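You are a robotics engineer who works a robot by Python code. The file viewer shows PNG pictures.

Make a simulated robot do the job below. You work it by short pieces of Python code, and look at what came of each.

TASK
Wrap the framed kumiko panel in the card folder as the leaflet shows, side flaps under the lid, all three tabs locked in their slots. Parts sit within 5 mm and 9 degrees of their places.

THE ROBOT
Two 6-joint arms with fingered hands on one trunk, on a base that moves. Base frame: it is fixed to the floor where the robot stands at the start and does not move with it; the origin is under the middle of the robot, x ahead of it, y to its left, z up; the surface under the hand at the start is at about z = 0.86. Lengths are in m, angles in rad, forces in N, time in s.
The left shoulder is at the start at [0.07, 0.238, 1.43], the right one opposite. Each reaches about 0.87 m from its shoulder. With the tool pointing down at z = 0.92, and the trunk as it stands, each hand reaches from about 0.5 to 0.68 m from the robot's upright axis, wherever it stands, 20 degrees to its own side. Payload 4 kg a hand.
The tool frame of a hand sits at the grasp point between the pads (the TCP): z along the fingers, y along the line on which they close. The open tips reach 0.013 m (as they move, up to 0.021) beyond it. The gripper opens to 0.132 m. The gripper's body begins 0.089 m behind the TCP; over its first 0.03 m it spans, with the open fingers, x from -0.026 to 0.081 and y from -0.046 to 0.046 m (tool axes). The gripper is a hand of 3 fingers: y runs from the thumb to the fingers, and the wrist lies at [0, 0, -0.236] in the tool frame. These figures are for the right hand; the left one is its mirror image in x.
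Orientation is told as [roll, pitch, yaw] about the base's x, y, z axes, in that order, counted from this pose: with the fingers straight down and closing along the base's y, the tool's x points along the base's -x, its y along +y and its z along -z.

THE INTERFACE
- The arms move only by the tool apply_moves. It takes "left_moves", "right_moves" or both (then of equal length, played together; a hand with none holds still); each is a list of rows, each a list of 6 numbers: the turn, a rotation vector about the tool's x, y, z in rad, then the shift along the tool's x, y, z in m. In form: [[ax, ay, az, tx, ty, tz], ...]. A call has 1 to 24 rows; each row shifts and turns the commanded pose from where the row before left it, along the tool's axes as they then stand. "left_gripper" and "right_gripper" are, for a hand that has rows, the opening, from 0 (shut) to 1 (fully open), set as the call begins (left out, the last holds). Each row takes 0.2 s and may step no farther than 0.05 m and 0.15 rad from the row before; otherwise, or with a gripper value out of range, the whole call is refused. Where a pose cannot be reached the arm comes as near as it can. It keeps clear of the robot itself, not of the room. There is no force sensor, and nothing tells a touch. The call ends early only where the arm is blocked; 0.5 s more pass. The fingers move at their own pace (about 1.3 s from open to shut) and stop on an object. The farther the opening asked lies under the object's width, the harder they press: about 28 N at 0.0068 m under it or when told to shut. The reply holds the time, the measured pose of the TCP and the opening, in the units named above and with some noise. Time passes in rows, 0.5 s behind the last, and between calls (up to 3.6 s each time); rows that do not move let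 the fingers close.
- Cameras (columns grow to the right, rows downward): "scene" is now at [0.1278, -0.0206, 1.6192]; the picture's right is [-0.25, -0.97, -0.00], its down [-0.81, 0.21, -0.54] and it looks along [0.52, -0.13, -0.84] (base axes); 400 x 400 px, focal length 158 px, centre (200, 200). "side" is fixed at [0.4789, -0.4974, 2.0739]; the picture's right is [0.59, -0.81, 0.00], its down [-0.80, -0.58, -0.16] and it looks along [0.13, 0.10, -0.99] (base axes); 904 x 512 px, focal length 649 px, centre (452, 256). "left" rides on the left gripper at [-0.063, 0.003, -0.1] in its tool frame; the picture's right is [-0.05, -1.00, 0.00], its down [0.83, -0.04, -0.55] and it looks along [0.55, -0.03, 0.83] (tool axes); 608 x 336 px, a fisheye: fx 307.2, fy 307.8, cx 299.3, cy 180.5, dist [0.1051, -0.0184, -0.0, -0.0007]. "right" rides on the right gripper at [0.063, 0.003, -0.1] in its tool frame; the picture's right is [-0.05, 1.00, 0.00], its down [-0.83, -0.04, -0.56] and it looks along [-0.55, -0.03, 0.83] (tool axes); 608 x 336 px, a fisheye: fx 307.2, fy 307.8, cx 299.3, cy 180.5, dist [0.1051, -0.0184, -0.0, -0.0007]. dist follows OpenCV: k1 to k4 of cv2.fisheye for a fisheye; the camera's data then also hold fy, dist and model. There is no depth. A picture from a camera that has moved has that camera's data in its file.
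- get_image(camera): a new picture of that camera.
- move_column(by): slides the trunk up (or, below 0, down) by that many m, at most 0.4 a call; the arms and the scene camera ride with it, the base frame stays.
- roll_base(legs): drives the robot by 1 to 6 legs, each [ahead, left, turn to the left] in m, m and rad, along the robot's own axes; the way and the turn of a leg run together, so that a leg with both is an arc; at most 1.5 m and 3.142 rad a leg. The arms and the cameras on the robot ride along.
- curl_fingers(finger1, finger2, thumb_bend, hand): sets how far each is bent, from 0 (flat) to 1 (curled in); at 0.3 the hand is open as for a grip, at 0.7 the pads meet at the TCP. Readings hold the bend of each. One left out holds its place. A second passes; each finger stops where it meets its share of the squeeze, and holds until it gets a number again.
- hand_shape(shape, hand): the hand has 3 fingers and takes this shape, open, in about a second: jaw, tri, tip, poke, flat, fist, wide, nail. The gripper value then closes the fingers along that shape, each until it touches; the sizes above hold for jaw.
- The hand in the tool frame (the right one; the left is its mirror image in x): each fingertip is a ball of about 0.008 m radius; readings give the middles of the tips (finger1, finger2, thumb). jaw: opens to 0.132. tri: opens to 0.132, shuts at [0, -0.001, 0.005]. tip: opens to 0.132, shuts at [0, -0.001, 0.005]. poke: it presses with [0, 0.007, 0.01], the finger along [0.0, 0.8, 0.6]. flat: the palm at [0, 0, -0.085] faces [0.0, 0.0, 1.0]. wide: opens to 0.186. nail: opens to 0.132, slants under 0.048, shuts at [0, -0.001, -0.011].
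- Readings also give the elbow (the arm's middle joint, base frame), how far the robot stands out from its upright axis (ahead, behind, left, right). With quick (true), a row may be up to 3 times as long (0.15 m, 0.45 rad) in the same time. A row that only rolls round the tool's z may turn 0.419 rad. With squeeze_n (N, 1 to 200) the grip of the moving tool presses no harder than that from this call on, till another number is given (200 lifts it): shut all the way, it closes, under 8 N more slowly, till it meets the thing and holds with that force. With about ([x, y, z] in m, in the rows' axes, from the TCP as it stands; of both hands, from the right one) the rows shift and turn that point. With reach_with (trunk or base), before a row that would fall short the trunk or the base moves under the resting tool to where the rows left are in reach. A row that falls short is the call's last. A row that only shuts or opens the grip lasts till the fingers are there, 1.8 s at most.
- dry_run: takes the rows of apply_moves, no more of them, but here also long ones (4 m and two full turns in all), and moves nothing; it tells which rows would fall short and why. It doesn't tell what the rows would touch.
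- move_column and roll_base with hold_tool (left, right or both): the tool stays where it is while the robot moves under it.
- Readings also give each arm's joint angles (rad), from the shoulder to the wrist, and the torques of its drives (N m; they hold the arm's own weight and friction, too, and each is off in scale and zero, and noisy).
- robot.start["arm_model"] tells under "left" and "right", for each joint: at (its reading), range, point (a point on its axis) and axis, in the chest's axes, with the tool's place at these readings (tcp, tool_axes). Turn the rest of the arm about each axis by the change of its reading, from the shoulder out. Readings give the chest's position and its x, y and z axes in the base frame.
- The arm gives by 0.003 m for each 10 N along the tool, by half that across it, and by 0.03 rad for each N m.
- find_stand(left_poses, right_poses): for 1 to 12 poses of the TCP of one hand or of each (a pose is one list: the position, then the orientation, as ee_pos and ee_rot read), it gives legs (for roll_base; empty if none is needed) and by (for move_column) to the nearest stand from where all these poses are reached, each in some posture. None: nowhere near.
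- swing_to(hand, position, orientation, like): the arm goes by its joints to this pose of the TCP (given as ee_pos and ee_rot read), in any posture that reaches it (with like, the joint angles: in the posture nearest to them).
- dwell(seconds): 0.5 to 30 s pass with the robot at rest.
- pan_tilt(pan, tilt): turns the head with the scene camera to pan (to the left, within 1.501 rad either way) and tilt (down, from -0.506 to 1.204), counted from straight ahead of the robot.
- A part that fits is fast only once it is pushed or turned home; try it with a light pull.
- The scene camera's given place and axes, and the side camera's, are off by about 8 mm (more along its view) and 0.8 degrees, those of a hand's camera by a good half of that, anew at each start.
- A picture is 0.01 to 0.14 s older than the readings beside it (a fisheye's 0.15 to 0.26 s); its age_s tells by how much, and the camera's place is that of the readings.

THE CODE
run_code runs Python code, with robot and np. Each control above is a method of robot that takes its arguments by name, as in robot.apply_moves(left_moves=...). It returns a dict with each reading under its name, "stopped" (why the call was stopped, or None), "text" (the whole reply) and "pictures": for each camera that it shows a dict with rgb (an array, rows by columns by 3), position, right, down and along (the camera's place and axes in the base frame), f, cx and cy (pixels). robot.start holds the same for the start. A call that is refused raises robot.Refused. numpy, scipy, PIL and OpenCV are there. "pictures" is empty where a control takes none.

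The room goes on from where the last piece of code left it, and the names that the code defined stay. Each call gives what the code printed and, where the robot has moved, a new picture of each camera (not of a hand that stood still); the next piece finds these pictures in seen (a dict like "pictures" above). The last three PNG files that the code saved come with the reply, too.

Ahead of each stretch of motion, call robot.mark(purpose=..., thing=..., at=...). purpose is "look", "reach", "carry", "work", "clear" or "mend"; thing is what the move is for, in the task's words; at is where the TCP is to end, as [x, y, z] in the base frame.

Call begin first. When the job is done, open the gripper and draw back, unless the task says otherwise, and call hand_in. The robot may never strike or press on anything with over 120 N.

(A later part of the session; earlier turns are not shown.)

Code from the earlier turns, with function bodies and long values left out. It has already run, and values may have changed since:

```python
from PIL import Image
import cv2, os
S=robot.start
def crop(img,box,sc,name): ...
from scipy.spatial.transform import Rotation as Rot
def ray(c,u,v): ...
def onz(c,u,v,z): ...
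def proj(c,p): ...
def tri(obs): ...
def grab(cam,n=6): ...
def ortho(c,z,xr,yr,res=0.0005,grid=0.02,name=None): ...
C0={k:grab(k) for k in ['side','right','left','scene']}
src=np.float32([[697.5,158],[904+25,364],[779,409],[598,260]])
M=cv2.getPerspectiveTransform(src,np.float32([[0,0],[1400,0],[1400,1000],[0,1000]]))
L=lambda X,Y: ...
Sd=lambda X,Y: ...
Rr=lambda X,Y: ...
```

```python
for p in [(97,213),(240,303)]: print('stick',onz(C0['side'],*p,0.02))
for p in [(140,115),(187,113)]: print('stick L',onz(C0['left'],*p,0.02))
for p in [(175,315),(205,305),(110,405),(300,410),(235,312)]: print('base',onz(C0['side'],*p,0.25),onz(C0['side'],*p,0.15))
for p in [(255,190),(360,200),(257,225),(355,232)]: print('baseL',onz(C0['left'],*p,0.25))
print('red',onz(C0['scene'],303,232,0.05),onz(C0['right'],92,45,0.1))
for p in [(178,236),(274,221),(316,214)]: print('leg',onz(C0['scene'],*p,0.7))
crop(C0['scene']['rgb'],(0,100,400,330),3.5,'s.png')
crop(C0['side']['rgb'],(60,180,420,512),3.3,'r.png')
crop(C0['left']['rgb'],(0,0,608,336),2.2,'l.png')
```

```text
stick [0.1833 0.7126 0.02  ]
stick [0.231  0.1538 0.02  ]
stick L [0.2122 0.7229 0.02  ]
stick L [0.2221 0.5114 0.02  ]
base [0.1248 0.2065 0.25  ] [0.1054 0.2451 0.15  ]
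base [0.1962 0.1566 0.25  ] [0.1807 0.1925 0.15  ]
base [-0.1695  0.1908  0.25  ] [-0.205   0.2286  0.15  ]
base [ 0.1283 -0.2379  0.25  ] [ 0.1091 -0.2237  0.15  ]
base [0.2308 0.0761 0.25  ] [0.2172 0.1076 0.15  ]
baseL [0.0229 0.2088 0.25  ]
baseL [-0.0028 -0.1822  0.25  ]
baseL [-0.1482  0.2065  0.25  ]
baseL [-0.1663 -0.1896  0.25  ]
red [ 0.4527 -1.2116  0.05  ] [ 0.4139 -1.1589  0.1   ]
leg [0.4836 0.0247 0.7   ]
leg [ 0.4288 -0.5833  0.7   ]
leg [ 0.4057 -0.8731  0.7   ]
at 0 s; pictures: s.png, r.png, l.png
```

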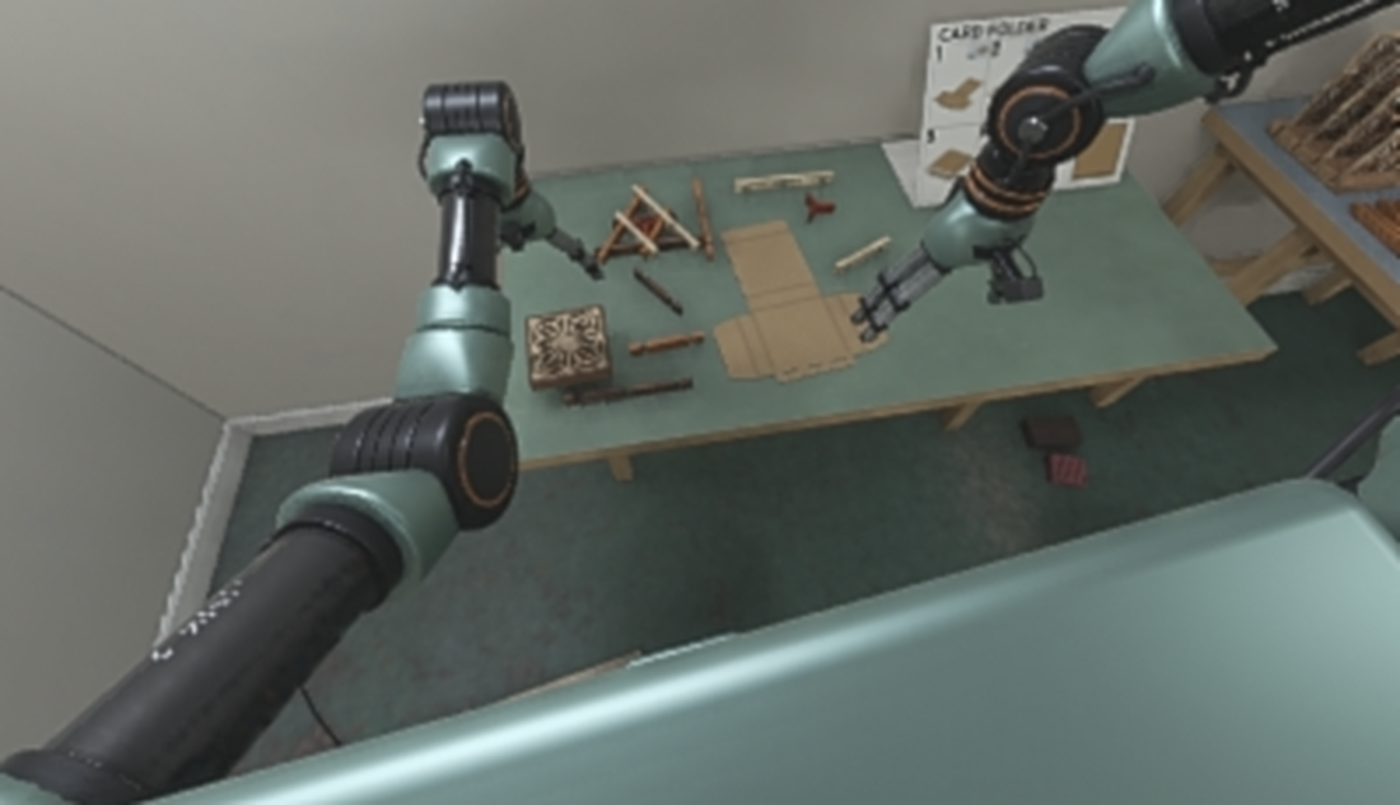

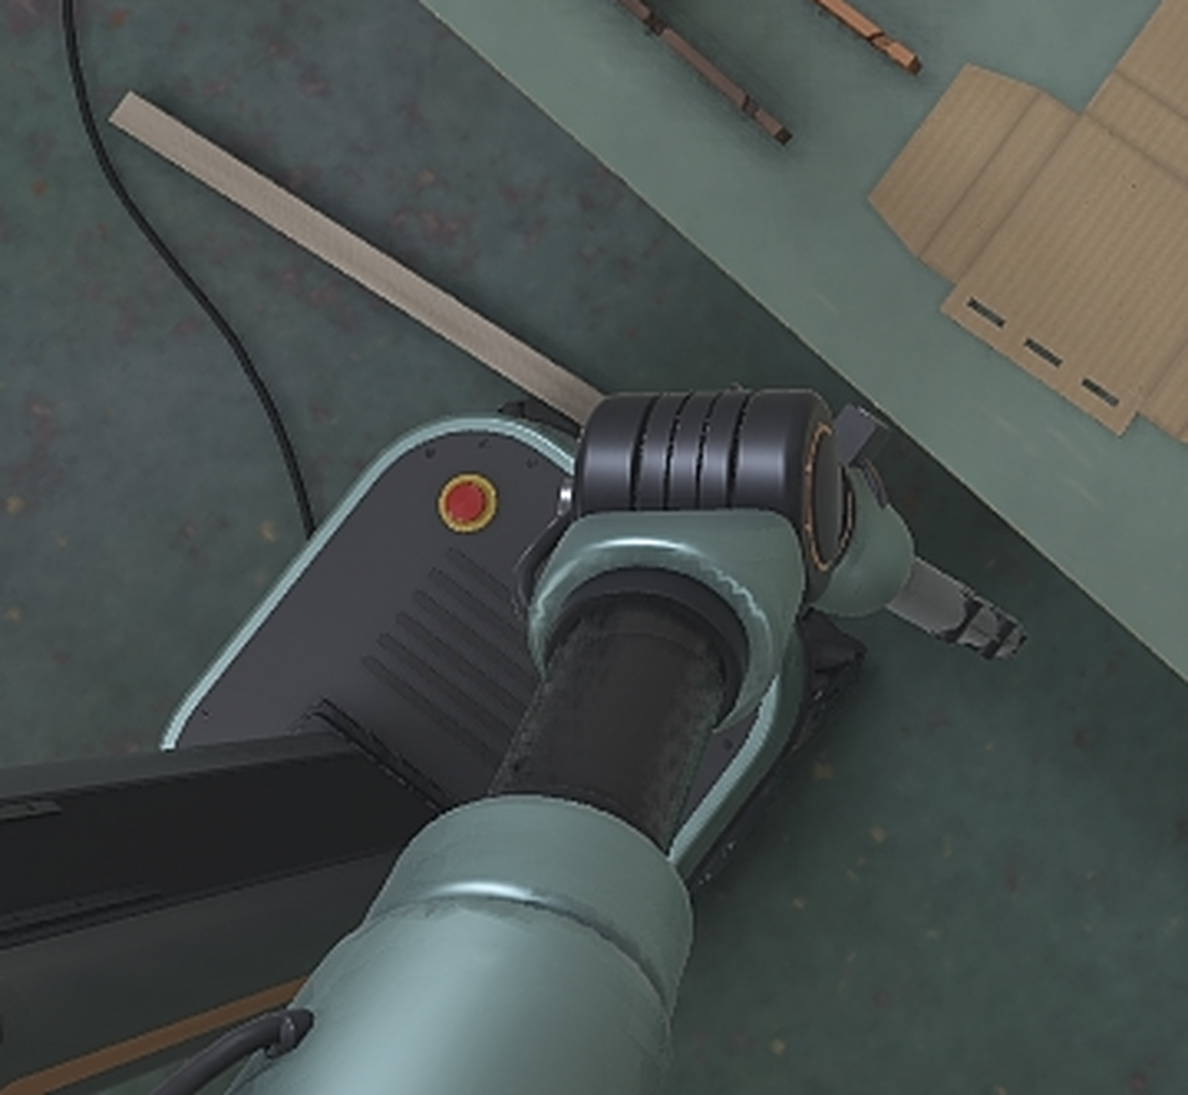

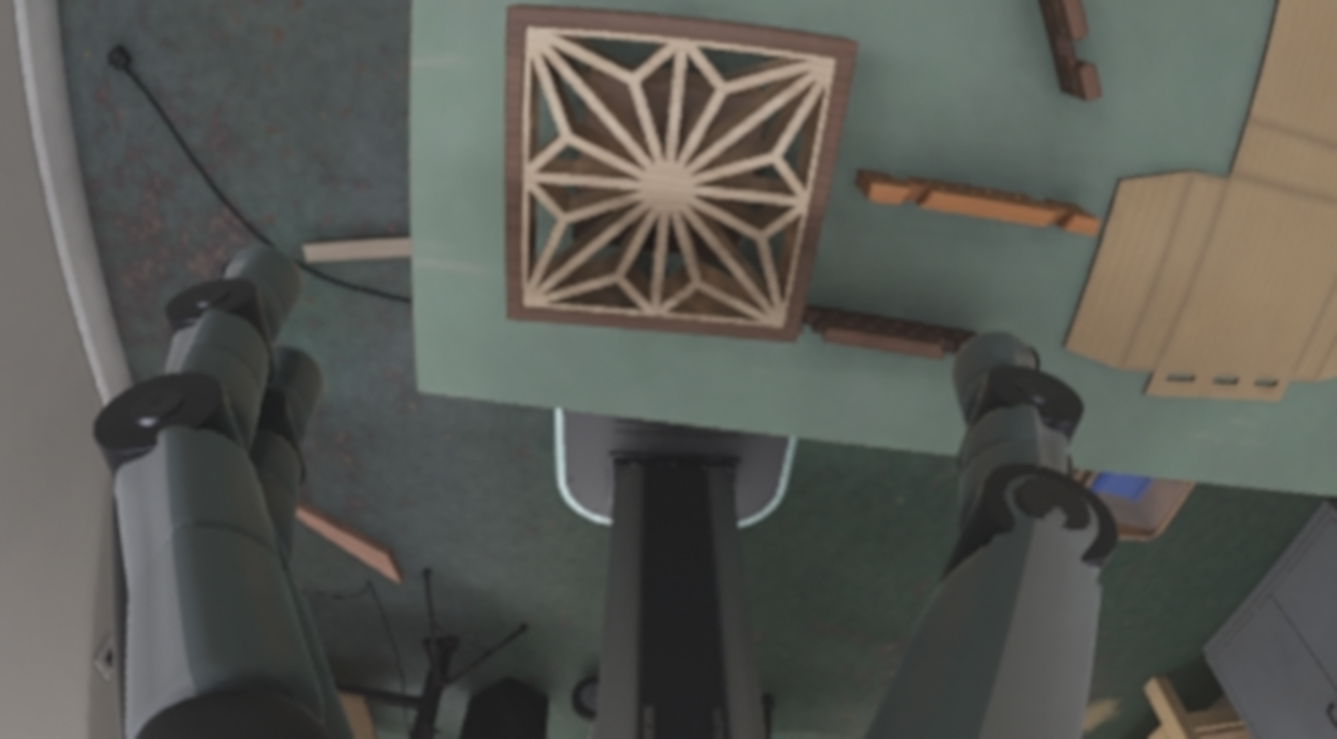

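```python
print(onz(C0['scene'],183,287,0.02), onz(C0['left'],515,235,0.1),onz(C0['left'],540,222,0.1),onz(C0['left'],492,215,0.1))
AM=S['arm_model']
R0=np.diag([-1.,1,-1])
def rpy2R(r): return Rot.from_euler('xyz',r).as_matrix()@R0
def R2rpy(R): return Rot.from_matrix(R@R0.T).as_euler('xyz')
def fk(h,q,full=False):
    m=AM[h];R=np.eye(3);t=np.zeros(3);pts=[];axs=[]
    for i in range(7):
        a=np.array(m['axis'][i]);p=np.array(m['point'][i])
        pts.append(R@p+t);axs.append(R@a)
        if i==2: continue
        Ri=Rot.from_rotvec(a/np.linalg.norm(a)*(q[i]-m['at'][i])).as_matrix()
        t=t+R@(p-Ri@p);R=R@Ri
    P=R@np.array(m['tcp'])+t;T=R@np.array(m['tool_axes']).T
    return (P,T,np.array(pts),np.array(axs)) if full else (P,T)
IDX=[0,1,3,4,5,6]
def ik(h,p,R,q0,chest,it=60):
    cp,cR=chest;p=cR.T@(p-cp);R=cR.T@R
    q=np.array(q0,float);rg=np.array(AM[h]['range'])
    for i in range(it):
        P,T,pts,axs=fk(h,q,True)
        e=np.r_[p-P,0.3*Rot.from_matrix(R@T.T).as_rotvec()]
        if np.linalg.norm(e)<1e-5:break
        J=np.array([np.r_[np.cross(axs[j],P-pts[j]),0.3*axs[j]] for j in IDX]).T
        dq=J.T@np.linalg.solve(J@J.T+1e-5*np.eye(6),e)
        dq*=min(1,0.3/np.abs(dq).max())
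        q[IDX]+=dq;q=np.clip(q,rg[:,0],rg[:,1])
    mg=np.minimum(q-rg[:,0],rg[:,1]-q)[IDX].min()
    return q,np.linalg.norm(e),mg
def chest_of(r): return np.array(r['chest position']),np.array(r['chest axes']).T
ch=chest_of(S)
for h in ('left','right'):
    P_,T_=fk(h,S[h+'_joint angles']);print(ch[0]+ch[1]@P_,S[h+'_ee_pos'])
    pts=np.array(AM[h]['point']);print(np.linalg.norm(pts[3]-pts[1]),np.linalg.norm(pts[5]-pts[3]))
ortho(C0['left'],0.862,(0.47,0.69),(-0.46,-0.14),res=0.00025,name='o1.png')
ortho(C0['right'],0.862,(0.47,0.69),(-0.46,-0.14),res=0.00025,name='o2.png')
ortho(C0['side'],0.862,(0.47,0.69),(-0.46,-0.14),res=0.00025,name='o3.png');
```

```text
[0.2727 0.0983 0.02  ] [-0.3235 -1.1536  0.1   ] [-0.2307 -1.2845  0.1   ] [-0.1836 -0.9271  0.1   ]
[0.6133 0.075  1.0597] [0.6169, 0.0751, 1.059]
0.32188050577815364 0.3168765848086601
[ 0.3944 -0.3315  1.1584] [0.3979, -0.3305, 1.1565]
0.32192113941150247 0.31682659294951865
at 0 s; pictures: o1.png, o2.png, o3.png
```

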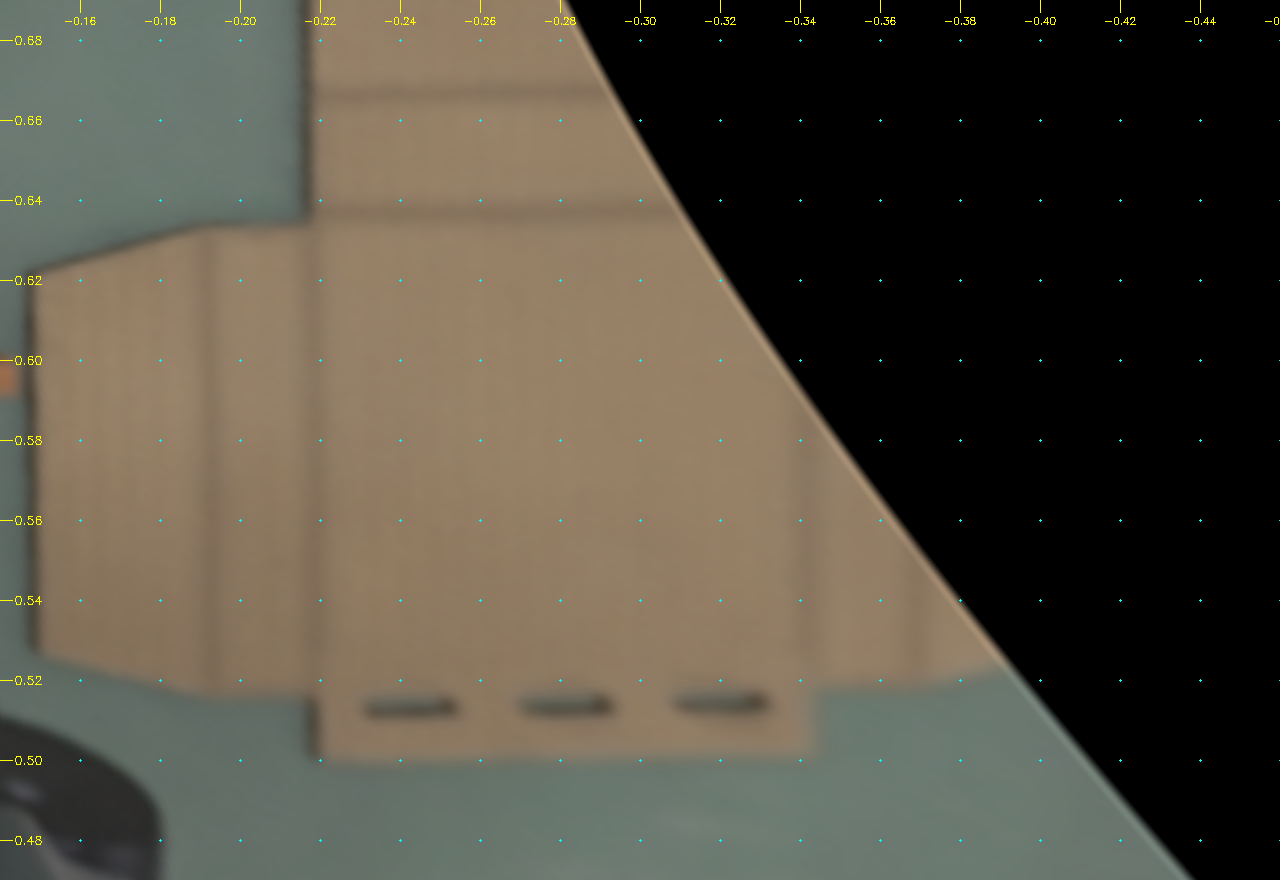

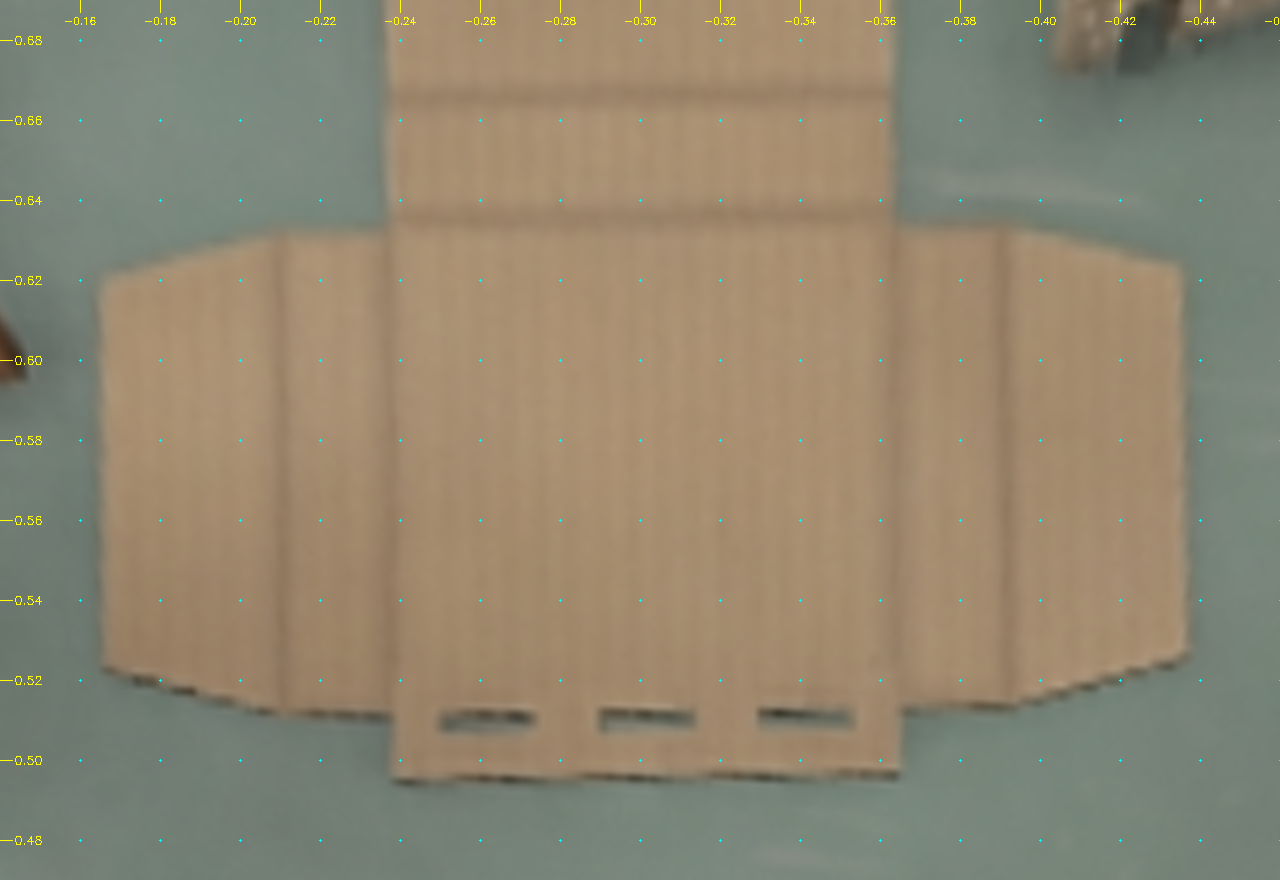

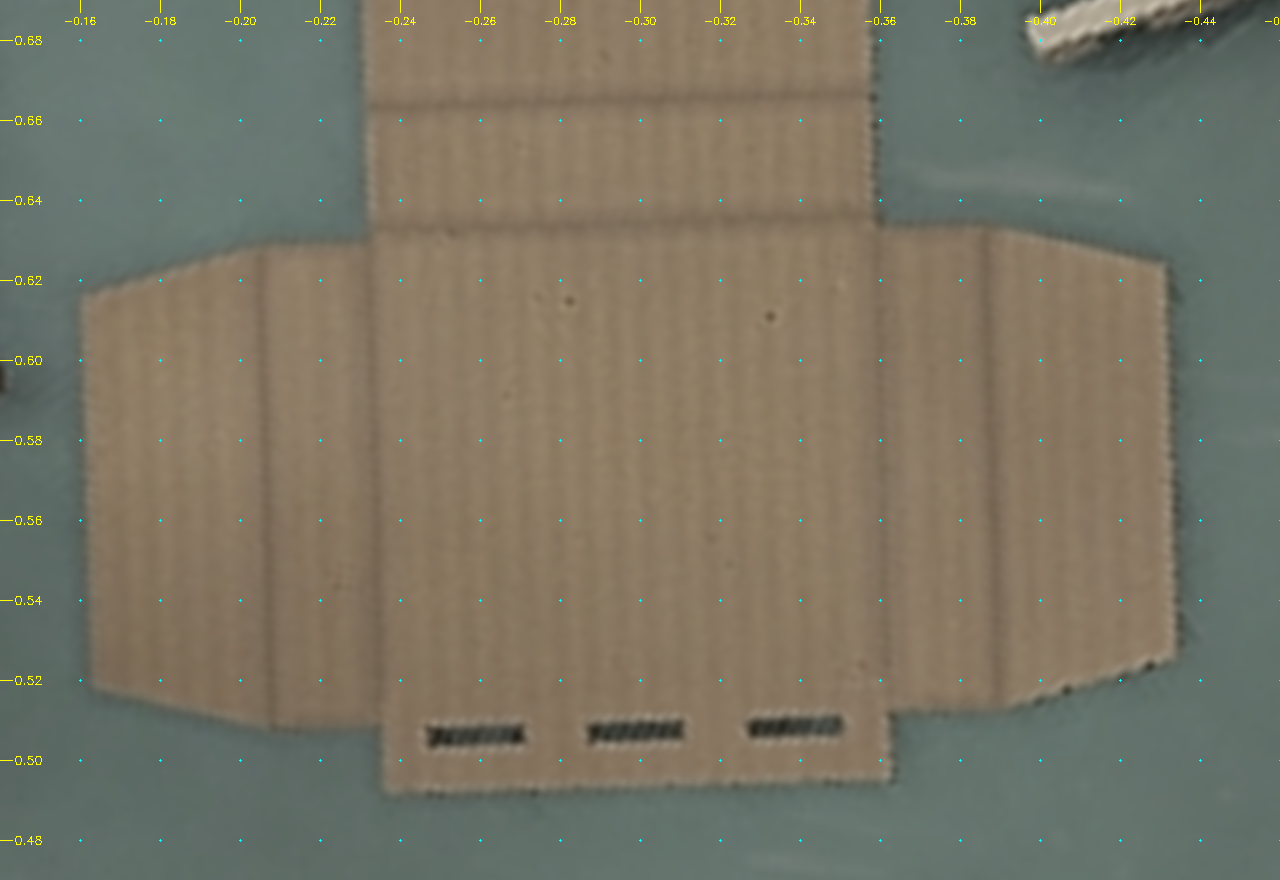

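```python
from scipy.optimize import least_squares
def adj(c,e):
    c=dict(c);B=np.array([c['right'],c['down'],c['along']]).T
    U,_,Vt=np.linalg.svd(B);B=U@Vt
    c['position']=np.array(c['position'])+B@e[:3];B=B@Rot.from_rotvec(e[3:6]).as_matrix()
    c['right'],c['down'],c['along']=B.T;return c
def o2px(c,col,row,z=0.862,x1=0.69,y1=-0.14,res=0.00025): return proj(c,[x1-row*res,y1-col*res,z])
# card model points (u ahead, v left), origin between back crease and slot line
def cardpts(d):
    hw,hl,sw,fw,bw,lip=d
    return dict(LF=(hl-.014,hw+sw+fw),LN=(-hl+.014,hw+sw+fw),RF=(hl-.014,-hw-sw-fw),RN=(-hl+.014,-hw-sw-fw),s1=(-hl,.04),s2=(-hl,0),s3=(-hl,-.04),lipL=(-hl-lip,hw),lipR=(-hl-lip,-hw),bL=(hl,hw),bR=(hl,-hw),cL=(hl+bw,hw),cR=(hl+bw,-hw))
OBS=[]
for cam,dd in dict(left=dict(LF=(35,272),LN=(37,653),s1=(412,707),s2=(568,706),s3=(722,704),lipL=(322,762),lipR=(816,758),bL=(315,212),cL=(314,95)),
  right=dict(LF=(101,280),LN=(103,665),s1=(488,721),s2=(647,719),s3=(807,718),lipL=(392,778),lipR=(901,772),bL=(388,221),bR=(895,216),cL=(387,99),cR=(893,95),RF=(1183,265),RN=(1188,654)),
  side=dict(LF=(81,297),LN=(91,687),s1=(476,736),s2=(636,731),s3=(795,727),lipL=(383,794),lipR=(892,780),bL=(370,231),bR=(876,217),cL=(366,107),cR=(873,94),RF=(1166,263),RN=(1176,657))).items():
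    for k,p in dd.items(): OBS.append((cam,C0[cam],'card',k,o2px(C0[cam],*p)))
def addp(cam,f,dd):
    for k,p in dd.items():
        c,u,v=f(*p);OBS.append((cam,c,'panel',k,np.array([u-.5,v-.5])))
addp('left',L,dict(iFL=(199,60),iFR=(900,133),iNR=(780,745),iNL=(191,694),C=(517,427),oNR=(812,778),oNL=(153,724),oFR=(950,100)))
addp('side',Sd,dict(iFL=(483,122),iFR=(875,418),iNR=(535,803),iNL=(150,502),C=(510,458),oFL=(483,77),oFR=(907,408),oNL=(103,512),bFR=(943,450),bNR=(572,882)))
addp('right',Rr,dict(iNR=(675,427),iNL=(1003,428),oNR=(668,397),oNL=(1031,402),bNL=(975,355),bNR=(622,343)))
def panpts(d):
    o,i,t=d;D={'C':(0,0,0)}
    for n,(a,b) in dict(FL=(1,1),FR=(1,-1),NR=(-1,-1),NL=(-1,1)).items():
        D['o'+n]=(a*o,b*o,0);D['i'+n]=(a*i,b*i,0);D['b'+n]=(a*o,b*o,-t)
    return D
def Rz(a): return Rot.from_euler('z',a).as_matrix()
CAMS=['left','right','side']
def unpack(x): return {c:x[6*i:6*i+6] for i,c in enumerate(CAMS)},x[18:22],x[22:28],x[28:32],x[32:35]
def res(x):
    E,cp,cd,pp,pd=unpack(x);CP=cardpts(cd);PP=panpts(pd);r=[]
    for cam,c,kind,k,uv in OBS:
        p=cp[:3]+Rz(cp[3])@np.r_[CP[k],0] if kind=='card' else pp[:3]+Rz(pp[3])@np.array(PP[k])
        r+=list((proj(adj(c,E[cam]),p)-uv)/0.4)
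    for c in CAMS:
        s=1 if c=='side' else 0.55
        r+=list(E[c]/(s*np.array([.005,.005,.008,.008,.008,.008])))
    r.append((cp[2]-0.862)/0.004)
    return np.array(r)
x0=np.r_[np.zeros(18),.573,-.3,.862,.01,.063,.063,.027,.045,.03,.014,.608,.072,.912,-.04,.06,.053,.024]
def BA():
    global X,E,CARD,CD,PAN,PD
    o=least_squares(res,x0,loss='soft_l1');X=o.x;E,CARD,CD,PAN,PD=unpack(X)
    sd=np.sqrt(np.diag(np.linalg.inv(o.jac.T@o.jac)))
    print(E,'\ncard',CARD,sd[18:22],CD,'\npanel',PAN,sd[28:32],PD,'rms',np.sqrt(np.mean(o.fun**2)))
BA()
crop(C0['left']['rgb'],(60,90,170,220),8,'l.png');crop(C0['left']['rgb'],(410,130,520,260),8,'r.png')
for t in S['left_fingertips']:
    print(proj(adj(C0['left'],E['left']),np.array(S['left_ee_pos'])+rpy2R(S['left_ee_rot'])@t))
```

```text
{'left': array([ 0.0034,  0.001 , -0.0076,  0.0002,  0.0017, -0.0026]), 'right': array([ 0.0044, -0.0009,  0.0013, -0.0063,  0.0018, -0.0006]), 'side': array([ 0.0009, -0.    ,  0.0004,  0.0034,  0.0014,  0.0124])} 
card [ 0.577  -0.2957  0.8599  0.0131] [0.0028 0.004  0.0031 0.0036] [ 0.0637  0.0634 -0.105   0.1774  0.0307  0.0142] 
panel [ 0.6132  0.0696  0.9213 -0.041 ] [0.0029 0.0042 0.0029 0.0038] [0.0594 0.0528 0.0217] rms 0.7424453489567105
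[119.1054 135.9961]
[133.4237 181.4629]
[459.9658 174.5851]
at 0 s; pictures: l.png, r.png
```

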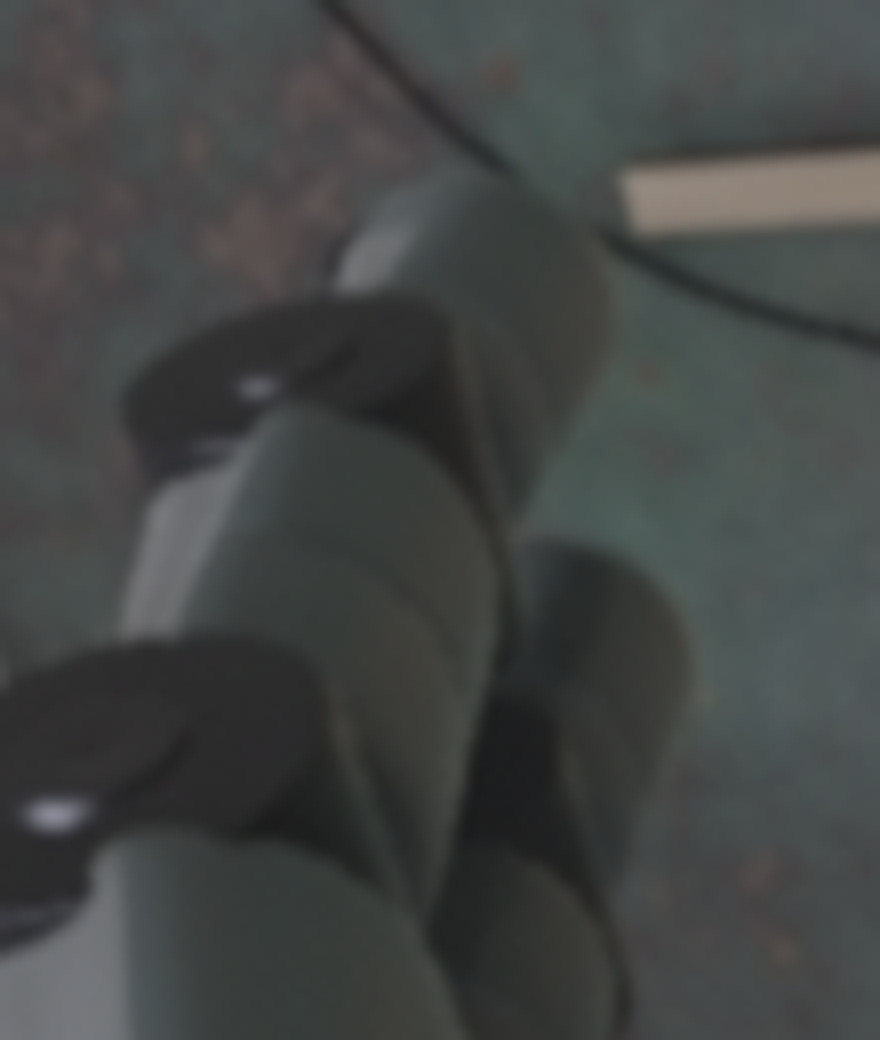

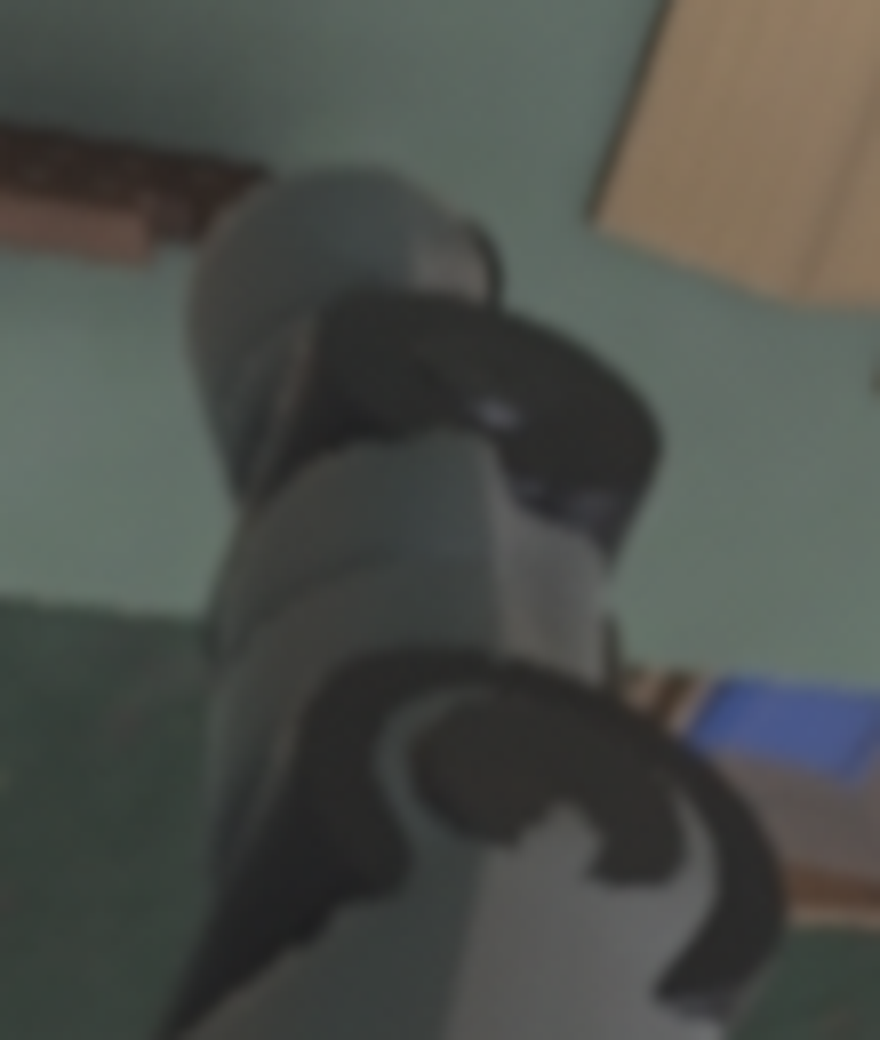

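```python
TIPS=[]
def tipw(r,h,i): return np.array(r[h+'_ee_pos'])+rpy2R(r[h+'_ee_rot'])@np.array(r[h+'_fingertips'][i])
for i,uv in enumerate([(119.4,129.0),(131.9,172.5),(453.1,169.4)]): TIPS.append(('left',S['pictures']['left'],tipw(S,'left',i),np.array(uv)-.5))
for i,uv in enumerate([(482.1,132.9),(467.9,180)]): TIPS.append(('right',S['pictures']['right'],tipw(S,'right',i),np.array(uv)-.5))
res_old=res
def res(x):
    E=unpack(x)[0]
    r=list(res_old(x))+[(x[24]-.027)/.001]
    for cam,c,p,uv in TIPS: r+=list((proj(adj(c,E[cam]),p)-uv)/2.0)
    return np.array(r)
BA()
for cam,c,p,uv in TIPS: print(cam,proj(c,p),proj(adj(c,E[cam]),p),uv)
print(proj(S['pictures']['right'],tipw(S,'right',2)))
crop(C0['right']['rgb'],(70,130,180,260),8,'l.png')
print(ik('left',np.array([.612,.07,.91]),rpy2R([0,0,-.04]),S['left_joint angles'],ch))
for bx in (0,.05,.1):
  for dz in (0,-.1,-.2):
    c2=(ch[0]+[bx,-.3,dz],ch[1])
    print(bx,dz,ik('left',np.array([.577,-.296,.875]),rpy2R([0,0,0]),S['left_joint angles'],c2))
```

```text
{'left': array([ 0.0057,  0.0043, -0.0099,  0.0002,  0.0023, -0.0059]), 'right': array([ 0.0006,  0.0005, -0.0011, -0.0072,  0.0049, -0.0026]), 'side': array([ 0.0021,  0.0007, -0.0037,  0.0034,  0.0019,  0.0092])} 
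card [ 0.5768 -0.2981  0.8631  0.0162] [0.0013 0.0014 0.0015 0.0033] [0.0637 0.0634 0.027  0.0454 0.0308 0.0142] 
panel [ 0.6119  0.0674  0.9247 -0.0378] [0.0008 0.0007 0.0013 0.0035] [0.0594 0.0528 0.0217] rms 0.7681121795087614
left [116.604  136.1797] [117.9163 128.9096] [118.9 128.5]
left [132.1629 184.2549] [131.6453 174.0496] [131.4 172. ]
left [476.0828 176.2385] [452.9075 168.0443] [452.6 168.9]
right [485.7522 133.293 ] [481.4879 130.8873] [481.6 132.4]
right [470.6509 185.9444] [466.4983 183.1495] [467.4 179.5]
[130.1031 177.0741]
(array([ 0.8675, -0.2737,  0.    ,  0.4328, -0.1812, -1.3231,  1.7865]), np.float64(5.775638025497744e-07), np.float64(0.12774542536390548))
0 0 (array([ 1.0589, -0.3676,  0.    ,  0.0349, -0.2113, -1.0075,  2.0192]), np.float64(0.004023528784979524), np.float64(0.0))
0 -0.1 (array([ 0.6779, -0.4014,  0.    ,  0.9005, -0.3436, -1.626 ,  1.8427]), np.float64(0.034835283579252835), np.float64(0.0))
0 -0.2 (array([ 0.7192, -0.4014,  0.    ,  1.1399, -0.3956, -1.9007,  1.7863]), np.float64(0.07398843277647721), np.float64(0.0))
0.05 0 (array([ 0.4998, -0.4014,  0.    ,  0.858 , -0.3868, -1.4132,  1.8556]), np.float64(0.029662882691686935), np.float64(0.0))
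0.05 -0.1 (array([ 0.4469, -0.4014,  0.    ,  1.2373, -0.487 , -1.7265,  1.7414]), np.float64(0.09730662988986252), np.float64(0.0))
0.05 -0.2 (array([ 0.5167, -0.4014,  0.    ,  1.4484, -0.596 , -1.9876,  1.6496]), np.float64(0.1477982997787931), np.float64(0.0))
0.1 0 (array([ 0.2673, -0.4014,  0.    ,  1.1707, -0.4975, -1.4873,  1.7646]), np.float64(0.08475398245602027), np.float64(0.0))
0.1 -0.1 (array([ 0.2422, -0.4014,  0.    ,  1.5123, -0.6607, -1.7672,  1.6076]), np.float64(0.1715028079393239), np.float64(0.0))
0.1 -0.2 (array([ 0.3341, -0.4014,  0.    ,  1.7314, -0.8968, -2.0071,  1.4377]), np.float64(0.25130708277794045), np.float64(0.0))
at 0 s; pictures: l.png
```

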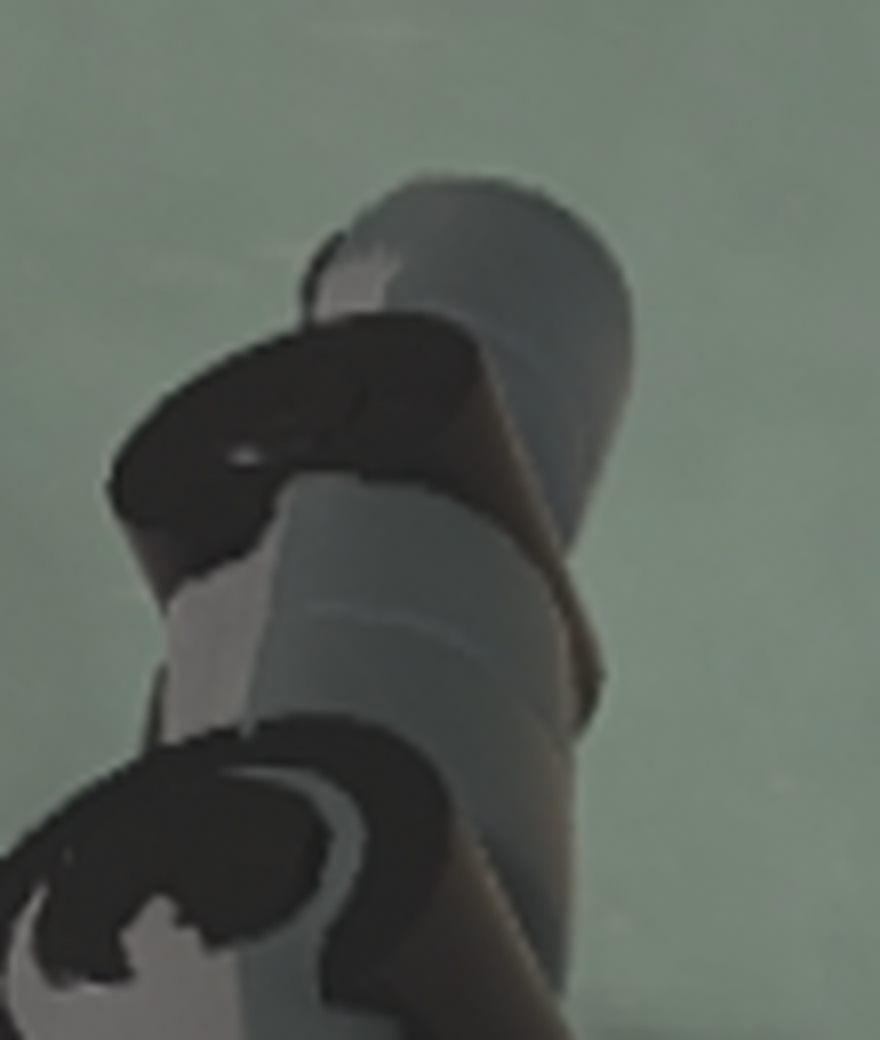

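```python
def rot(a,t): return Rot.from_rotvec(np.asarray(a,float)/np.linalg.norm(a)*t).as_matrix()
def sub1(a,p,q):
    p=p-a*(a@p);q=q-a*(a@q);return np.arctan2(a@np.cross(p,q),p@q)
def sub2(a1,a2,p,q):
    c=a1@a2;al=(c*(a2@p)-a1@q)/(c*c-1);be=(c*(a1@q)-a2@p)/(c*c-1);n=np.cross(a1,a2)
    g=(p@p-al*al-be*be-2*al*be*c)/(n@n)
    if g<0:return []
    return [(sub1(a1,z,q),sub1(a2,p,z)) for z in (al*a1+be*a2+s*np.sqrt(g)*n for s in (1,-1))]
wrap=lambda a:(a+np.pi)%(2*np.pi)-np.pi
def ikall(h,p,R,chest):
    m=AM[h];A=np.array(m['axis']);A[[0,1,3,4,5,6]]/=np.linalg.norm(A[[0,1,3,4,5,6]],axis=1)[:,None];Pt=np.array(m['point']);at=np.array(m['at']);rg=np.array(m['range'])
    cp,cR=chest;p=cR.T@(np.asarray(p)-cp);R=cR.T@R;T0=np.array(m['tool_axes']).T
    G=R@T0.T;w=p+G@(Pt[5]-np.array(m['tcp']));sh=Pt[1];el=Pt[3];d=np.linalg.norm(w-sh)
    u=Pt[5]-el;v=sh-el;a=A[3];up=u-a*(a@u);vp=v-a*(a@v);d2=d*d-(a@(u-v))**2
    cs=(up@up+vp@vp-d2)/(2*np.linalg.norm(up)*np.linalg.norm(vp))
    if abs(cs)>1:return []
    out=[]
    for s in (1,-1):
        t3=sub1(a,u,v)+s*np.arccos(cs);w3=el+rot(a,t3)@u-sh
        if not -0.1<wrap(at[3]+t3)<3:continue
        for t0,t1 in sub2(A[0],A[1],w3,w-sh):
            Gw=(rot(A[0],t0)@rot(A[1],t1)@rot(a,t3)).T@G
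            for t4,t5 in sub2(A[4],A[5],A[6],Gw@A[6]):
                x=np.cross(A[6],[.3,.5,.1]);t6=sub1(A[6],x,(rot(A[4],t4)@rot(A[5],t5)).T@Gw@x)
                q=at+[t0,t1,0,t3,t4,t5,t6];mid=rg.mean(1);q=wrap(q-mid)+mid
                out.append((np.minimum(q-rg[:,0],rg[:,1]-q)[IDX].min(),q))
    return sorted(out,key=lambda o:-o[0])
def ikn(h,p,R,chest):
    o=[s for s in ikall(h,p,R,chest) if s[1][1]<1.57]
    return o
D=np.radians
def ori(yaw,tx=0,ty=0): # yaw first, then lean about base x (+: fingers point to +y), then about y (+: fingers point to +x)
    return rot([0,1,0],-D(ty))@rot([1,0,0],D(tx))@Rz(D(yaw))@R0
def stand(bx,by,dz,hd=0): return (np.array([bx+.004,by,1.4286+dz]),Rz(hd))
poses=[('Lplace','left',[.577,-.28,.881],ori(-90,-15)),
('R1','right',[.577,-.44,.87],ori(0,10)),('R3','right',[.577,-.35,.895],ori(0,50)),('R3b','right',[.577,-.35,.895],ori(0,25)),
('L1','left',[.56,-.155,.87],ori(180,-10)),('L3','left',[.56,-.25,.895],ori(180,-45)),
('Lhold','left',[.55,-.298,.90],ori(180,0,30)),('Lhold2','left',[.55,-.298,.90],ori(-90,-35,0)),
('Rlid','right',[.78,-.365,.87],ori(0,20)),('Rlid2','right',[.78,-.365,.87],ori(0,20,15)),('Rlidv','right',[.66,-.35,1.03],ori(60,25)),('Rlidd','right',[.55,-.33,.9],ori(60,35)),
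('Lfront','left',[.5,-.29,.88],ori(-90,-30,25))]
for st in [(0.0,-.31,0),(.06,-.31,-.05),(.1,-.31,-.05),(.1,-.31,-.15)]:
    print(st)
    for n,h,p,R in poses:
        o=ikn(h,p,R,stand(*st));print('  ',n,[(round(m,2),np.round(q,2).tolist()) for m,q in o[:1]])
print(ikn('left',[.612,.085,.92],ori(-92,-15),ch)[:1])
```

```text
(0.0, -0.31, 0)
   Lplace [(np.float64(0.14), [0.64, -0.26, 0.0, 0.71, 0.05, -1.33, 0.14])]
   R1 [(np.float64(0.28), [0.58, -0.12, 0.0, 0.82, 0.08, -1.4, -1.52])]
   R3 [(np.float64(0.36), [0.73, -0.02, 0.0, 0.39, 0.91, -1.27, -1.91])]
   R3b [(np.float64(0.23), [0.59, -0.17, 0.0, 0.82, 0.3, -1.39, -1.53])]
   L1 [(np.float64(0.32), [0.5, -0.08, 0.0, 0.97, 0.1, -1.47, -1.54])]
   L3 [(np.float64(0.38), [0.55, -0.02, 0.0, 0.76, 0.78, -1.38, -1.74])]
   Lhold [(np.float64(-0.16), [0.09, -0.57, 0.0, 1.34, -0.64, -0.95, -1.42])]
   Lhold2 [(np.float64(0.23), [0.48, -0.17, 0.0, 0.95, 0.46, -1.41, 0.01])]
   Rlid []
   Rlid2 []
   Rlidv [(np.float64(0.24), [0.97, -0.16, 0.0, 0.59, 0.34, -1.51, -2.5])]
   Rlidd [(np.float64(0.25), [0.48, -0.15, 0.0, 0.96, 0.48, -1.42, -2.62])]
   Lfront [(np.float64(0.13), [0.0, -0.27, 0.0, 1.48, 0.31, -1.11, -0.26])]
(0.06, -0.31, -0.05)
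   Lplace [(np.float64(0.05), [0.35, -0.35, 0.0, 1.3, -0.07, -1.64, 0.11])]
   R1 [(np.float64(0.24), [0.33, -0.16, 0.0, 1.37, 0.03, -1.7, -1.52])]
   R3 [(np.float64(0.37), [0.33, -0.03, 0.0, 1.21, 0.84, -1.54, -1.59])]
   R3b [(np.float64(0.17), [0.33, -0.23, 0.0, 1.37, 0.22, -1.67, -1.47])]
   L1 [(np.float64(0.28), [0.27, -0.11, 0.0, 1.46, 0.07, -1.73, -1.53])]
   L3 [(np.float64(0.37), [0.27, -0.03, 0.0, 1.35, 0.76, -1.6, -1.54])]
   Lhold [(np.float64(-0.41), [-0.19, -0.81, 0.0, 1.69, -0.75, -0.95, -1.68])]
   Lhold2 [(np.float64(0.16), [0.24, -0.24, 0.0, 1.45, 0.38, -1.66, 0.09])]
   Rlid []
   Rlid2 []
   Rlidv [(np.float64(0.14), [0.7, -0.21, 0.0, 1.22, 0.28, -1.86, -2.39])]
   Rlidd [(np.float64(0.19), [0.24, -0.21, 0.0, 1.46, 0.41, -1.66, -2.52])]
   Lfront [(np.float64(0.02), [-0.21, -0.39, 0.0, 1.83, 0.21, -1.28, -0.3])]
(0.1, -0.31, -0.05)
   Lplace [(np.float64(0.0), [0.21, -0.4, 0.0, 1.48, -0.13, -1.68, 0.07])]
   R1 [(np.float64(0.22), [0.2, -0.18, 0.0, 1.55, -0.0, -1.74, -1.54])]
   R3 [(np.float64(0.36), [0.19, -0.04, 0.0, 1.4, 0.84, -1.58, -1.55])]
   R3b [(np.float64(0.13), [0.2, -0.27, 0.0, 1.54, 0.17, -1.73, -1.49])]
   L1 [(np.float64(0.24), [0.14, -0.13, 0.0, 1.63, 0.05, -1.77, -1.54])]
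   L3 [(np.float64(0.37), [0.13, -0.03, 0.0, 1.52, 0.75, -1.63, -1.51])]
   Lhold [(np.float64(-0.55), [-0.38, -0.96, 0.0, 1.8, -0.77, -0.83, -1.83])]
   Lhold2 [(np.float64(0.13), [0.11, -0.27, 0.0, 1.61, 0.34, -1.7, 0.08])]
   Rlid []
   Rlid2 [(np.float64(0.24), [0.87, -0.16, 0.0, 0.42, 0.25, -1.02, -1.61])]
   Rlidv [(np.float64(0.05), [0.57, -0.25, 0.0, 1.44, 0.24, -1.96, -2.39])]
   Rlidd [(np.float64(0.16), [0.11, -0.24, 0.0, 1.62, 0.37, -1.7, -2.54])]
   Lfront [(np.float64(-0.04), [-0.35, -0.44, 0.0, 1.94, 0.2, -1.27, -0.37])]
(0.1, -0.31, -0.15)
   Lplace [(np.float64(-0.1), [0.27, -0.5, 0.0, 1.7, -0.24, -1.96, 0.04])]
   R1 [(np.float64(-0.03), [0.27, -0.23, 0.0, 1.77, -0.05, -2.04, -1.53])]
   R3 [(np.float64(0.22), [0.22, -0.05, 0.0, 1.68, -2.29, 1.78, 1.82])]
   R3b [(np.float64(0.0), [0.27, -0.34, 0.0, 1.76, 0.12, -2.01, -1.43])]
   L1 [(np.float64(-0.06), [0.22, -0.16, 0.0, 1.85, 0.01, -2.07, -1.53])]
   L3 [(np.float64(0.16), [0.18, -0.04, 0.0, 1.78, -2.36, 1.85, 1.85])]
   Lhold []
   Lhold2 [(np.float64(0.03), [0.17, -0.35, 0.0, 1.84, 0.29, -1.97, 0.18])]
   Rlid []
   Rlid2 [(np.float64(0.21), [0.76, -0.19, 0.0, 0.94, 0.18, -1.41, -1.51])]
   Rlidv [(np.float64(-0.17), [0.72, -0.27, 0.0, 1.53, -2.86, 2.17, 0.87])]
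   Rlidd [(np.float64(0.03), [0.17, -0.31, 0.0, 1.85, -2.81, 1.98, 0.72])]
   Lfront [(np.float64(-0.3), [-0.34, -0.7, 0.0, 2.21, -0.02, -1.56, -0.47])]
[(np.float64(0.243458139791271), array([ 0.7383, -0.158 ,  0.    ,  0.7069,  0.1453, -1.4253,  0.0509]))]
at 0 s; pictures: none, as the robot has not moved
```

```python
from scipy.spatial.transform import Slerp
CMD={'left':(np.array([.6169,.0751,1.059]),rpy2R([0,0,0])),'right':(np.array(S['right_ee_pos']),rpy2R(S['right_ee_rot']))}
LAST=S
def ang(Ra,Rb): return np.linalg.norm(Rot.from_matrix(Ra.T@Rb).as_rotvec())
def seg(a,b,n=None,v=0.03,w=0.12,ease=True):
    if n is None: n=int(np.ceil(max(1,(1.25 if ease else 1)*max(np.linalg.norm(np.array(b[0])-a[0])/v,ang(a[1],b[1])/w))))
    s=np.arange(1,n+1)/n
    if ease: s=.5*s+.5*s*s*(3-2*s)
    rv=Rot.from_matrix(a[1].T@b[1]).as_rotvec()
    return [(np.array(a[0])+(np.array(b[0])-a[0])*t,a[1]@Rot.from_rotvec(rv*t).as_matrix()) for t in s]
def rows(h,wp):
    p,R=CMD[h];out=[]
    for q,Q in wp:
        out.append(np.r_[Rot.from_matrix(R.T@Q).as_rotvec(),R.T@(np.array(q)-p)].tolist());p,R=np.array(q),Q
    return out
def show(r,hs=('left','right')):
    print('t',r['time'],'stopped',r['stopped'],'chest',r['chest position'])
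    for h in hs:
        p=np.array(r[h+'_ee_pos']);R=rpy2R(r[h+'_ee_rot'])
        print(h,p,'err mm',np.round((p-CMD[h][0])*1e3,1),'rot err',np.round(Rot.from_matrix(R@CMD[h][1].T).as_rotvec(),3),'w',r[h+'_width'],'bend',r[h+'_bend'],'\n   tips',r[h+'_fingertips'],'\n   q',r[h+'_joint angles'],'tq',r[h+'_joint torques'])
def go(left=None,right=None,lg=None,rg=None,quiet=False,**kw):
    global LAST
    W={h:list(w) for h,w in (('left',left),('right',right)) if w};n=max(len(w) for w in W.values())
    for h in W: W[h]+=[W[h][-1]]*(n-len(W[h]))
    k=int(np.ceil(n/24));m=int(np.ceil(n/k))
    for i in range(0,n,m):
        a=dict(kw)
        for h,g in (('left',lg),('right',rg)):
            if h in W:
                a[h+'_moves']=rows(h,W[h][i:i+m])
                if g is not None and i==0:a[h+'_gripper']=g
        r=robot.apply_moves(**a);LAST=r
        for h in W: CMD[h]=(np.array(W[h][i:i+m][-1][0]),W[h][i:i+m][-1][1])
        if r['stopped']: print('STOPPED',r['text'][:700]);break
    if not quiet: show(r,list(W))
    return r
def chk(h,wp,chest=None):
    chest=chest or chest_of(LAST);ms=[]
    for p,R in wp:
        o=ikn(h,p,R,chest);ms.append(round(float(o[0][0]),2) if o else None)
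    print(h,len(wp),'margins',ms)
TILT=18
def pickpose(P): 
    R=Rz(P[3])@ori(-90,-TILT);tip=P[:3]+Rz(P[3])@np.array([0,.02,-.0082])
    return tip-R@np.array([0,0,.0045]),R
pg,Rg=pickpose(PAN);pre=(pg-Rg[:,2]*0.045,Rg)
wp=seg(CMD['left'],pre,n=15);chk('left',wp)
print(robot.dry_run(left_moves=rows('left',wp))['text'])
robot.mark(purpose='reach',thing='framed kumiko panel',at=pg.tolist())
r=go(left=wp,lg=1.0);print(r['text'])
```

```text
left 15 margins [0.09, 0.09, 0.1, 0.11, 0.13, 0.14, 0.16, 0.18, 0.2, 0.22, 0.24, 0.26, 0.27, 0.28, 0.29]
every row is in reach
left fingertips at the last pose, as now bent (base frame): [[0.685, 0.087, 0.962], [0.686, 0.11, 0.955], [0.536, 0.104, 0.96]]
t 4.0 stopped None chest [0.0039, -0.0014, 1.4286]
left [0.6114 0.1038 0.9632] err mm [-1.8  1.2 -0.4] rot err [-0.002 -0.001  0.003] w 0.1321 bend [0.3, 0.3, 0.3] 
   tips [[-0.0115, 0.0749, 0.0047], [0.0123, 0.0742, 0.0055], [-0.0007, -0.0748, 0.0039]] 
   q [0.686, -0.113, 0.0, 0.937, 0.229, -1.609, 0.047] tq [16.55, -0.57, 0.93, 6.36, 0.58, -0.04, -0.03]
time: 4.0
left_ee_pos: [0.6114, 0.1038, 0.9632]
left_ee_rot: [0.001, -0.316, -1.606]
left_width: 0.1321
left_shape: jaw
left_bend: [0.3, 0.3, 0.3]
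left_fingertips: [[-0.0115, 0.0749, 0.0047], [0.0123, 0.0742, 0.0055], [-0.0007, -0.0748, 0.0039]]
left_joint angles: [0.686, -0.113, 0.0, 0.937, 0.229, -1.609, 0.047]
left_joint torques: [16.55, -0.57, 0.93, 6.36, 0.58, -0.04, -0.03]
left_elbow: [0.2943, 0.1997, 1.2013]
right_ee_pos: [0.3978, -0.3306, 1.1564]
right_ee_rot: [0.001, 0.002, 0.002]
right_width: 0.132
right_shape: jaw
right_bend: [0.3, 0.3, 0.3]
right_fingertips: [[0.0129, 0.0742, 0.0047], [-0.0124, 0.0734, 0.004], [0.0, -0.0753, 0.0041]]
right_joint angles: [-0.499, 2.492, 0.0, 2.21, -1.091, 0.639, 2.217]
right_joint torques: [9.5, 5.59, 0.12, -2.07, -0.08, 0.07, 0.01]
right_elbow: [0.2187, -0.4317, 1.6384]
left joints allow a turn about the tool's z of: [2.967, -2.967]
trunk travel left (down, up): [-0.875, 0.065]
robot x, y, heading: [0.0003, -0.0006, 0.0]
stands out: [0.696, 0.235, 0.297, 0.509]
chest position: [0.0039, -0.0014, 1.4286]
chest axes: [[1.0, 0.0, -0.0029], [0.0, 1.0, 0.0008], [0.0029, -0.0008, 1.0]]
head pan, tilt: [-0.253, 0.997]
at 4 s; pictures: scene, left, side
```

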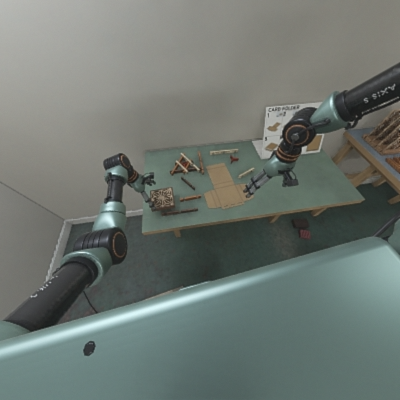

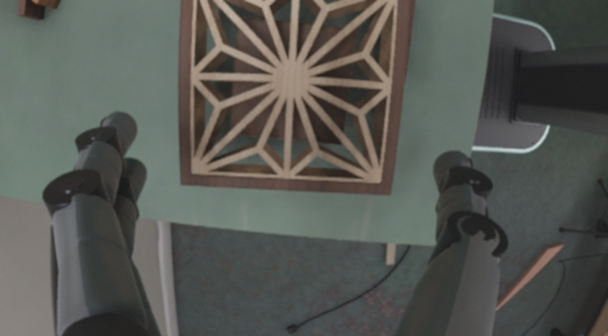

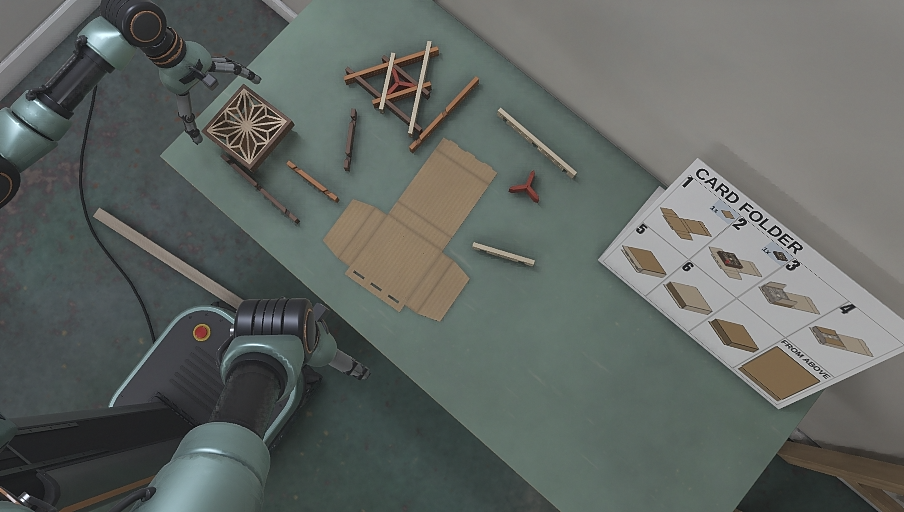

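```python
C1={k:grab(k) for k in ['left','side']}
def overlay(c,cam,pts,box,sc,name,col=(255,0,0)):
    im=np.array(crop(c['rgb'],box,sc,name));ca=adj(c,E[cam])
    for p in pts:
        u,v=(proj(ca,p)+.5-box[:2])*sc
        if abs(u)<5000 and abs(v)<5000: cv2.drawMarker(im,(int(round(u)),int(round(v))),col,cv2.MARKER_CROSS,9,1)
    Image.fromarray(im).save(name)
pw=lambda:[PAN[:3]+Rz(PAN[3])@np.array(v) for v in panpts(PD).values()]
overlay(C1['left'],'left',pw(),(160,0,430,210),5,'l.png')
overlay(C1['side'],'side',pw()+[tipw(LAST,'left',i) for i in range(3)],(150,30,310,185),7,'s.png')
print(C1['left']['position'],C1['left']['along'])
```

```text
[0.6141 0.0744 1.0761] [-0.0191  0.2696 -0.9628]
at 4 s; pictures: l.png, s.png
```

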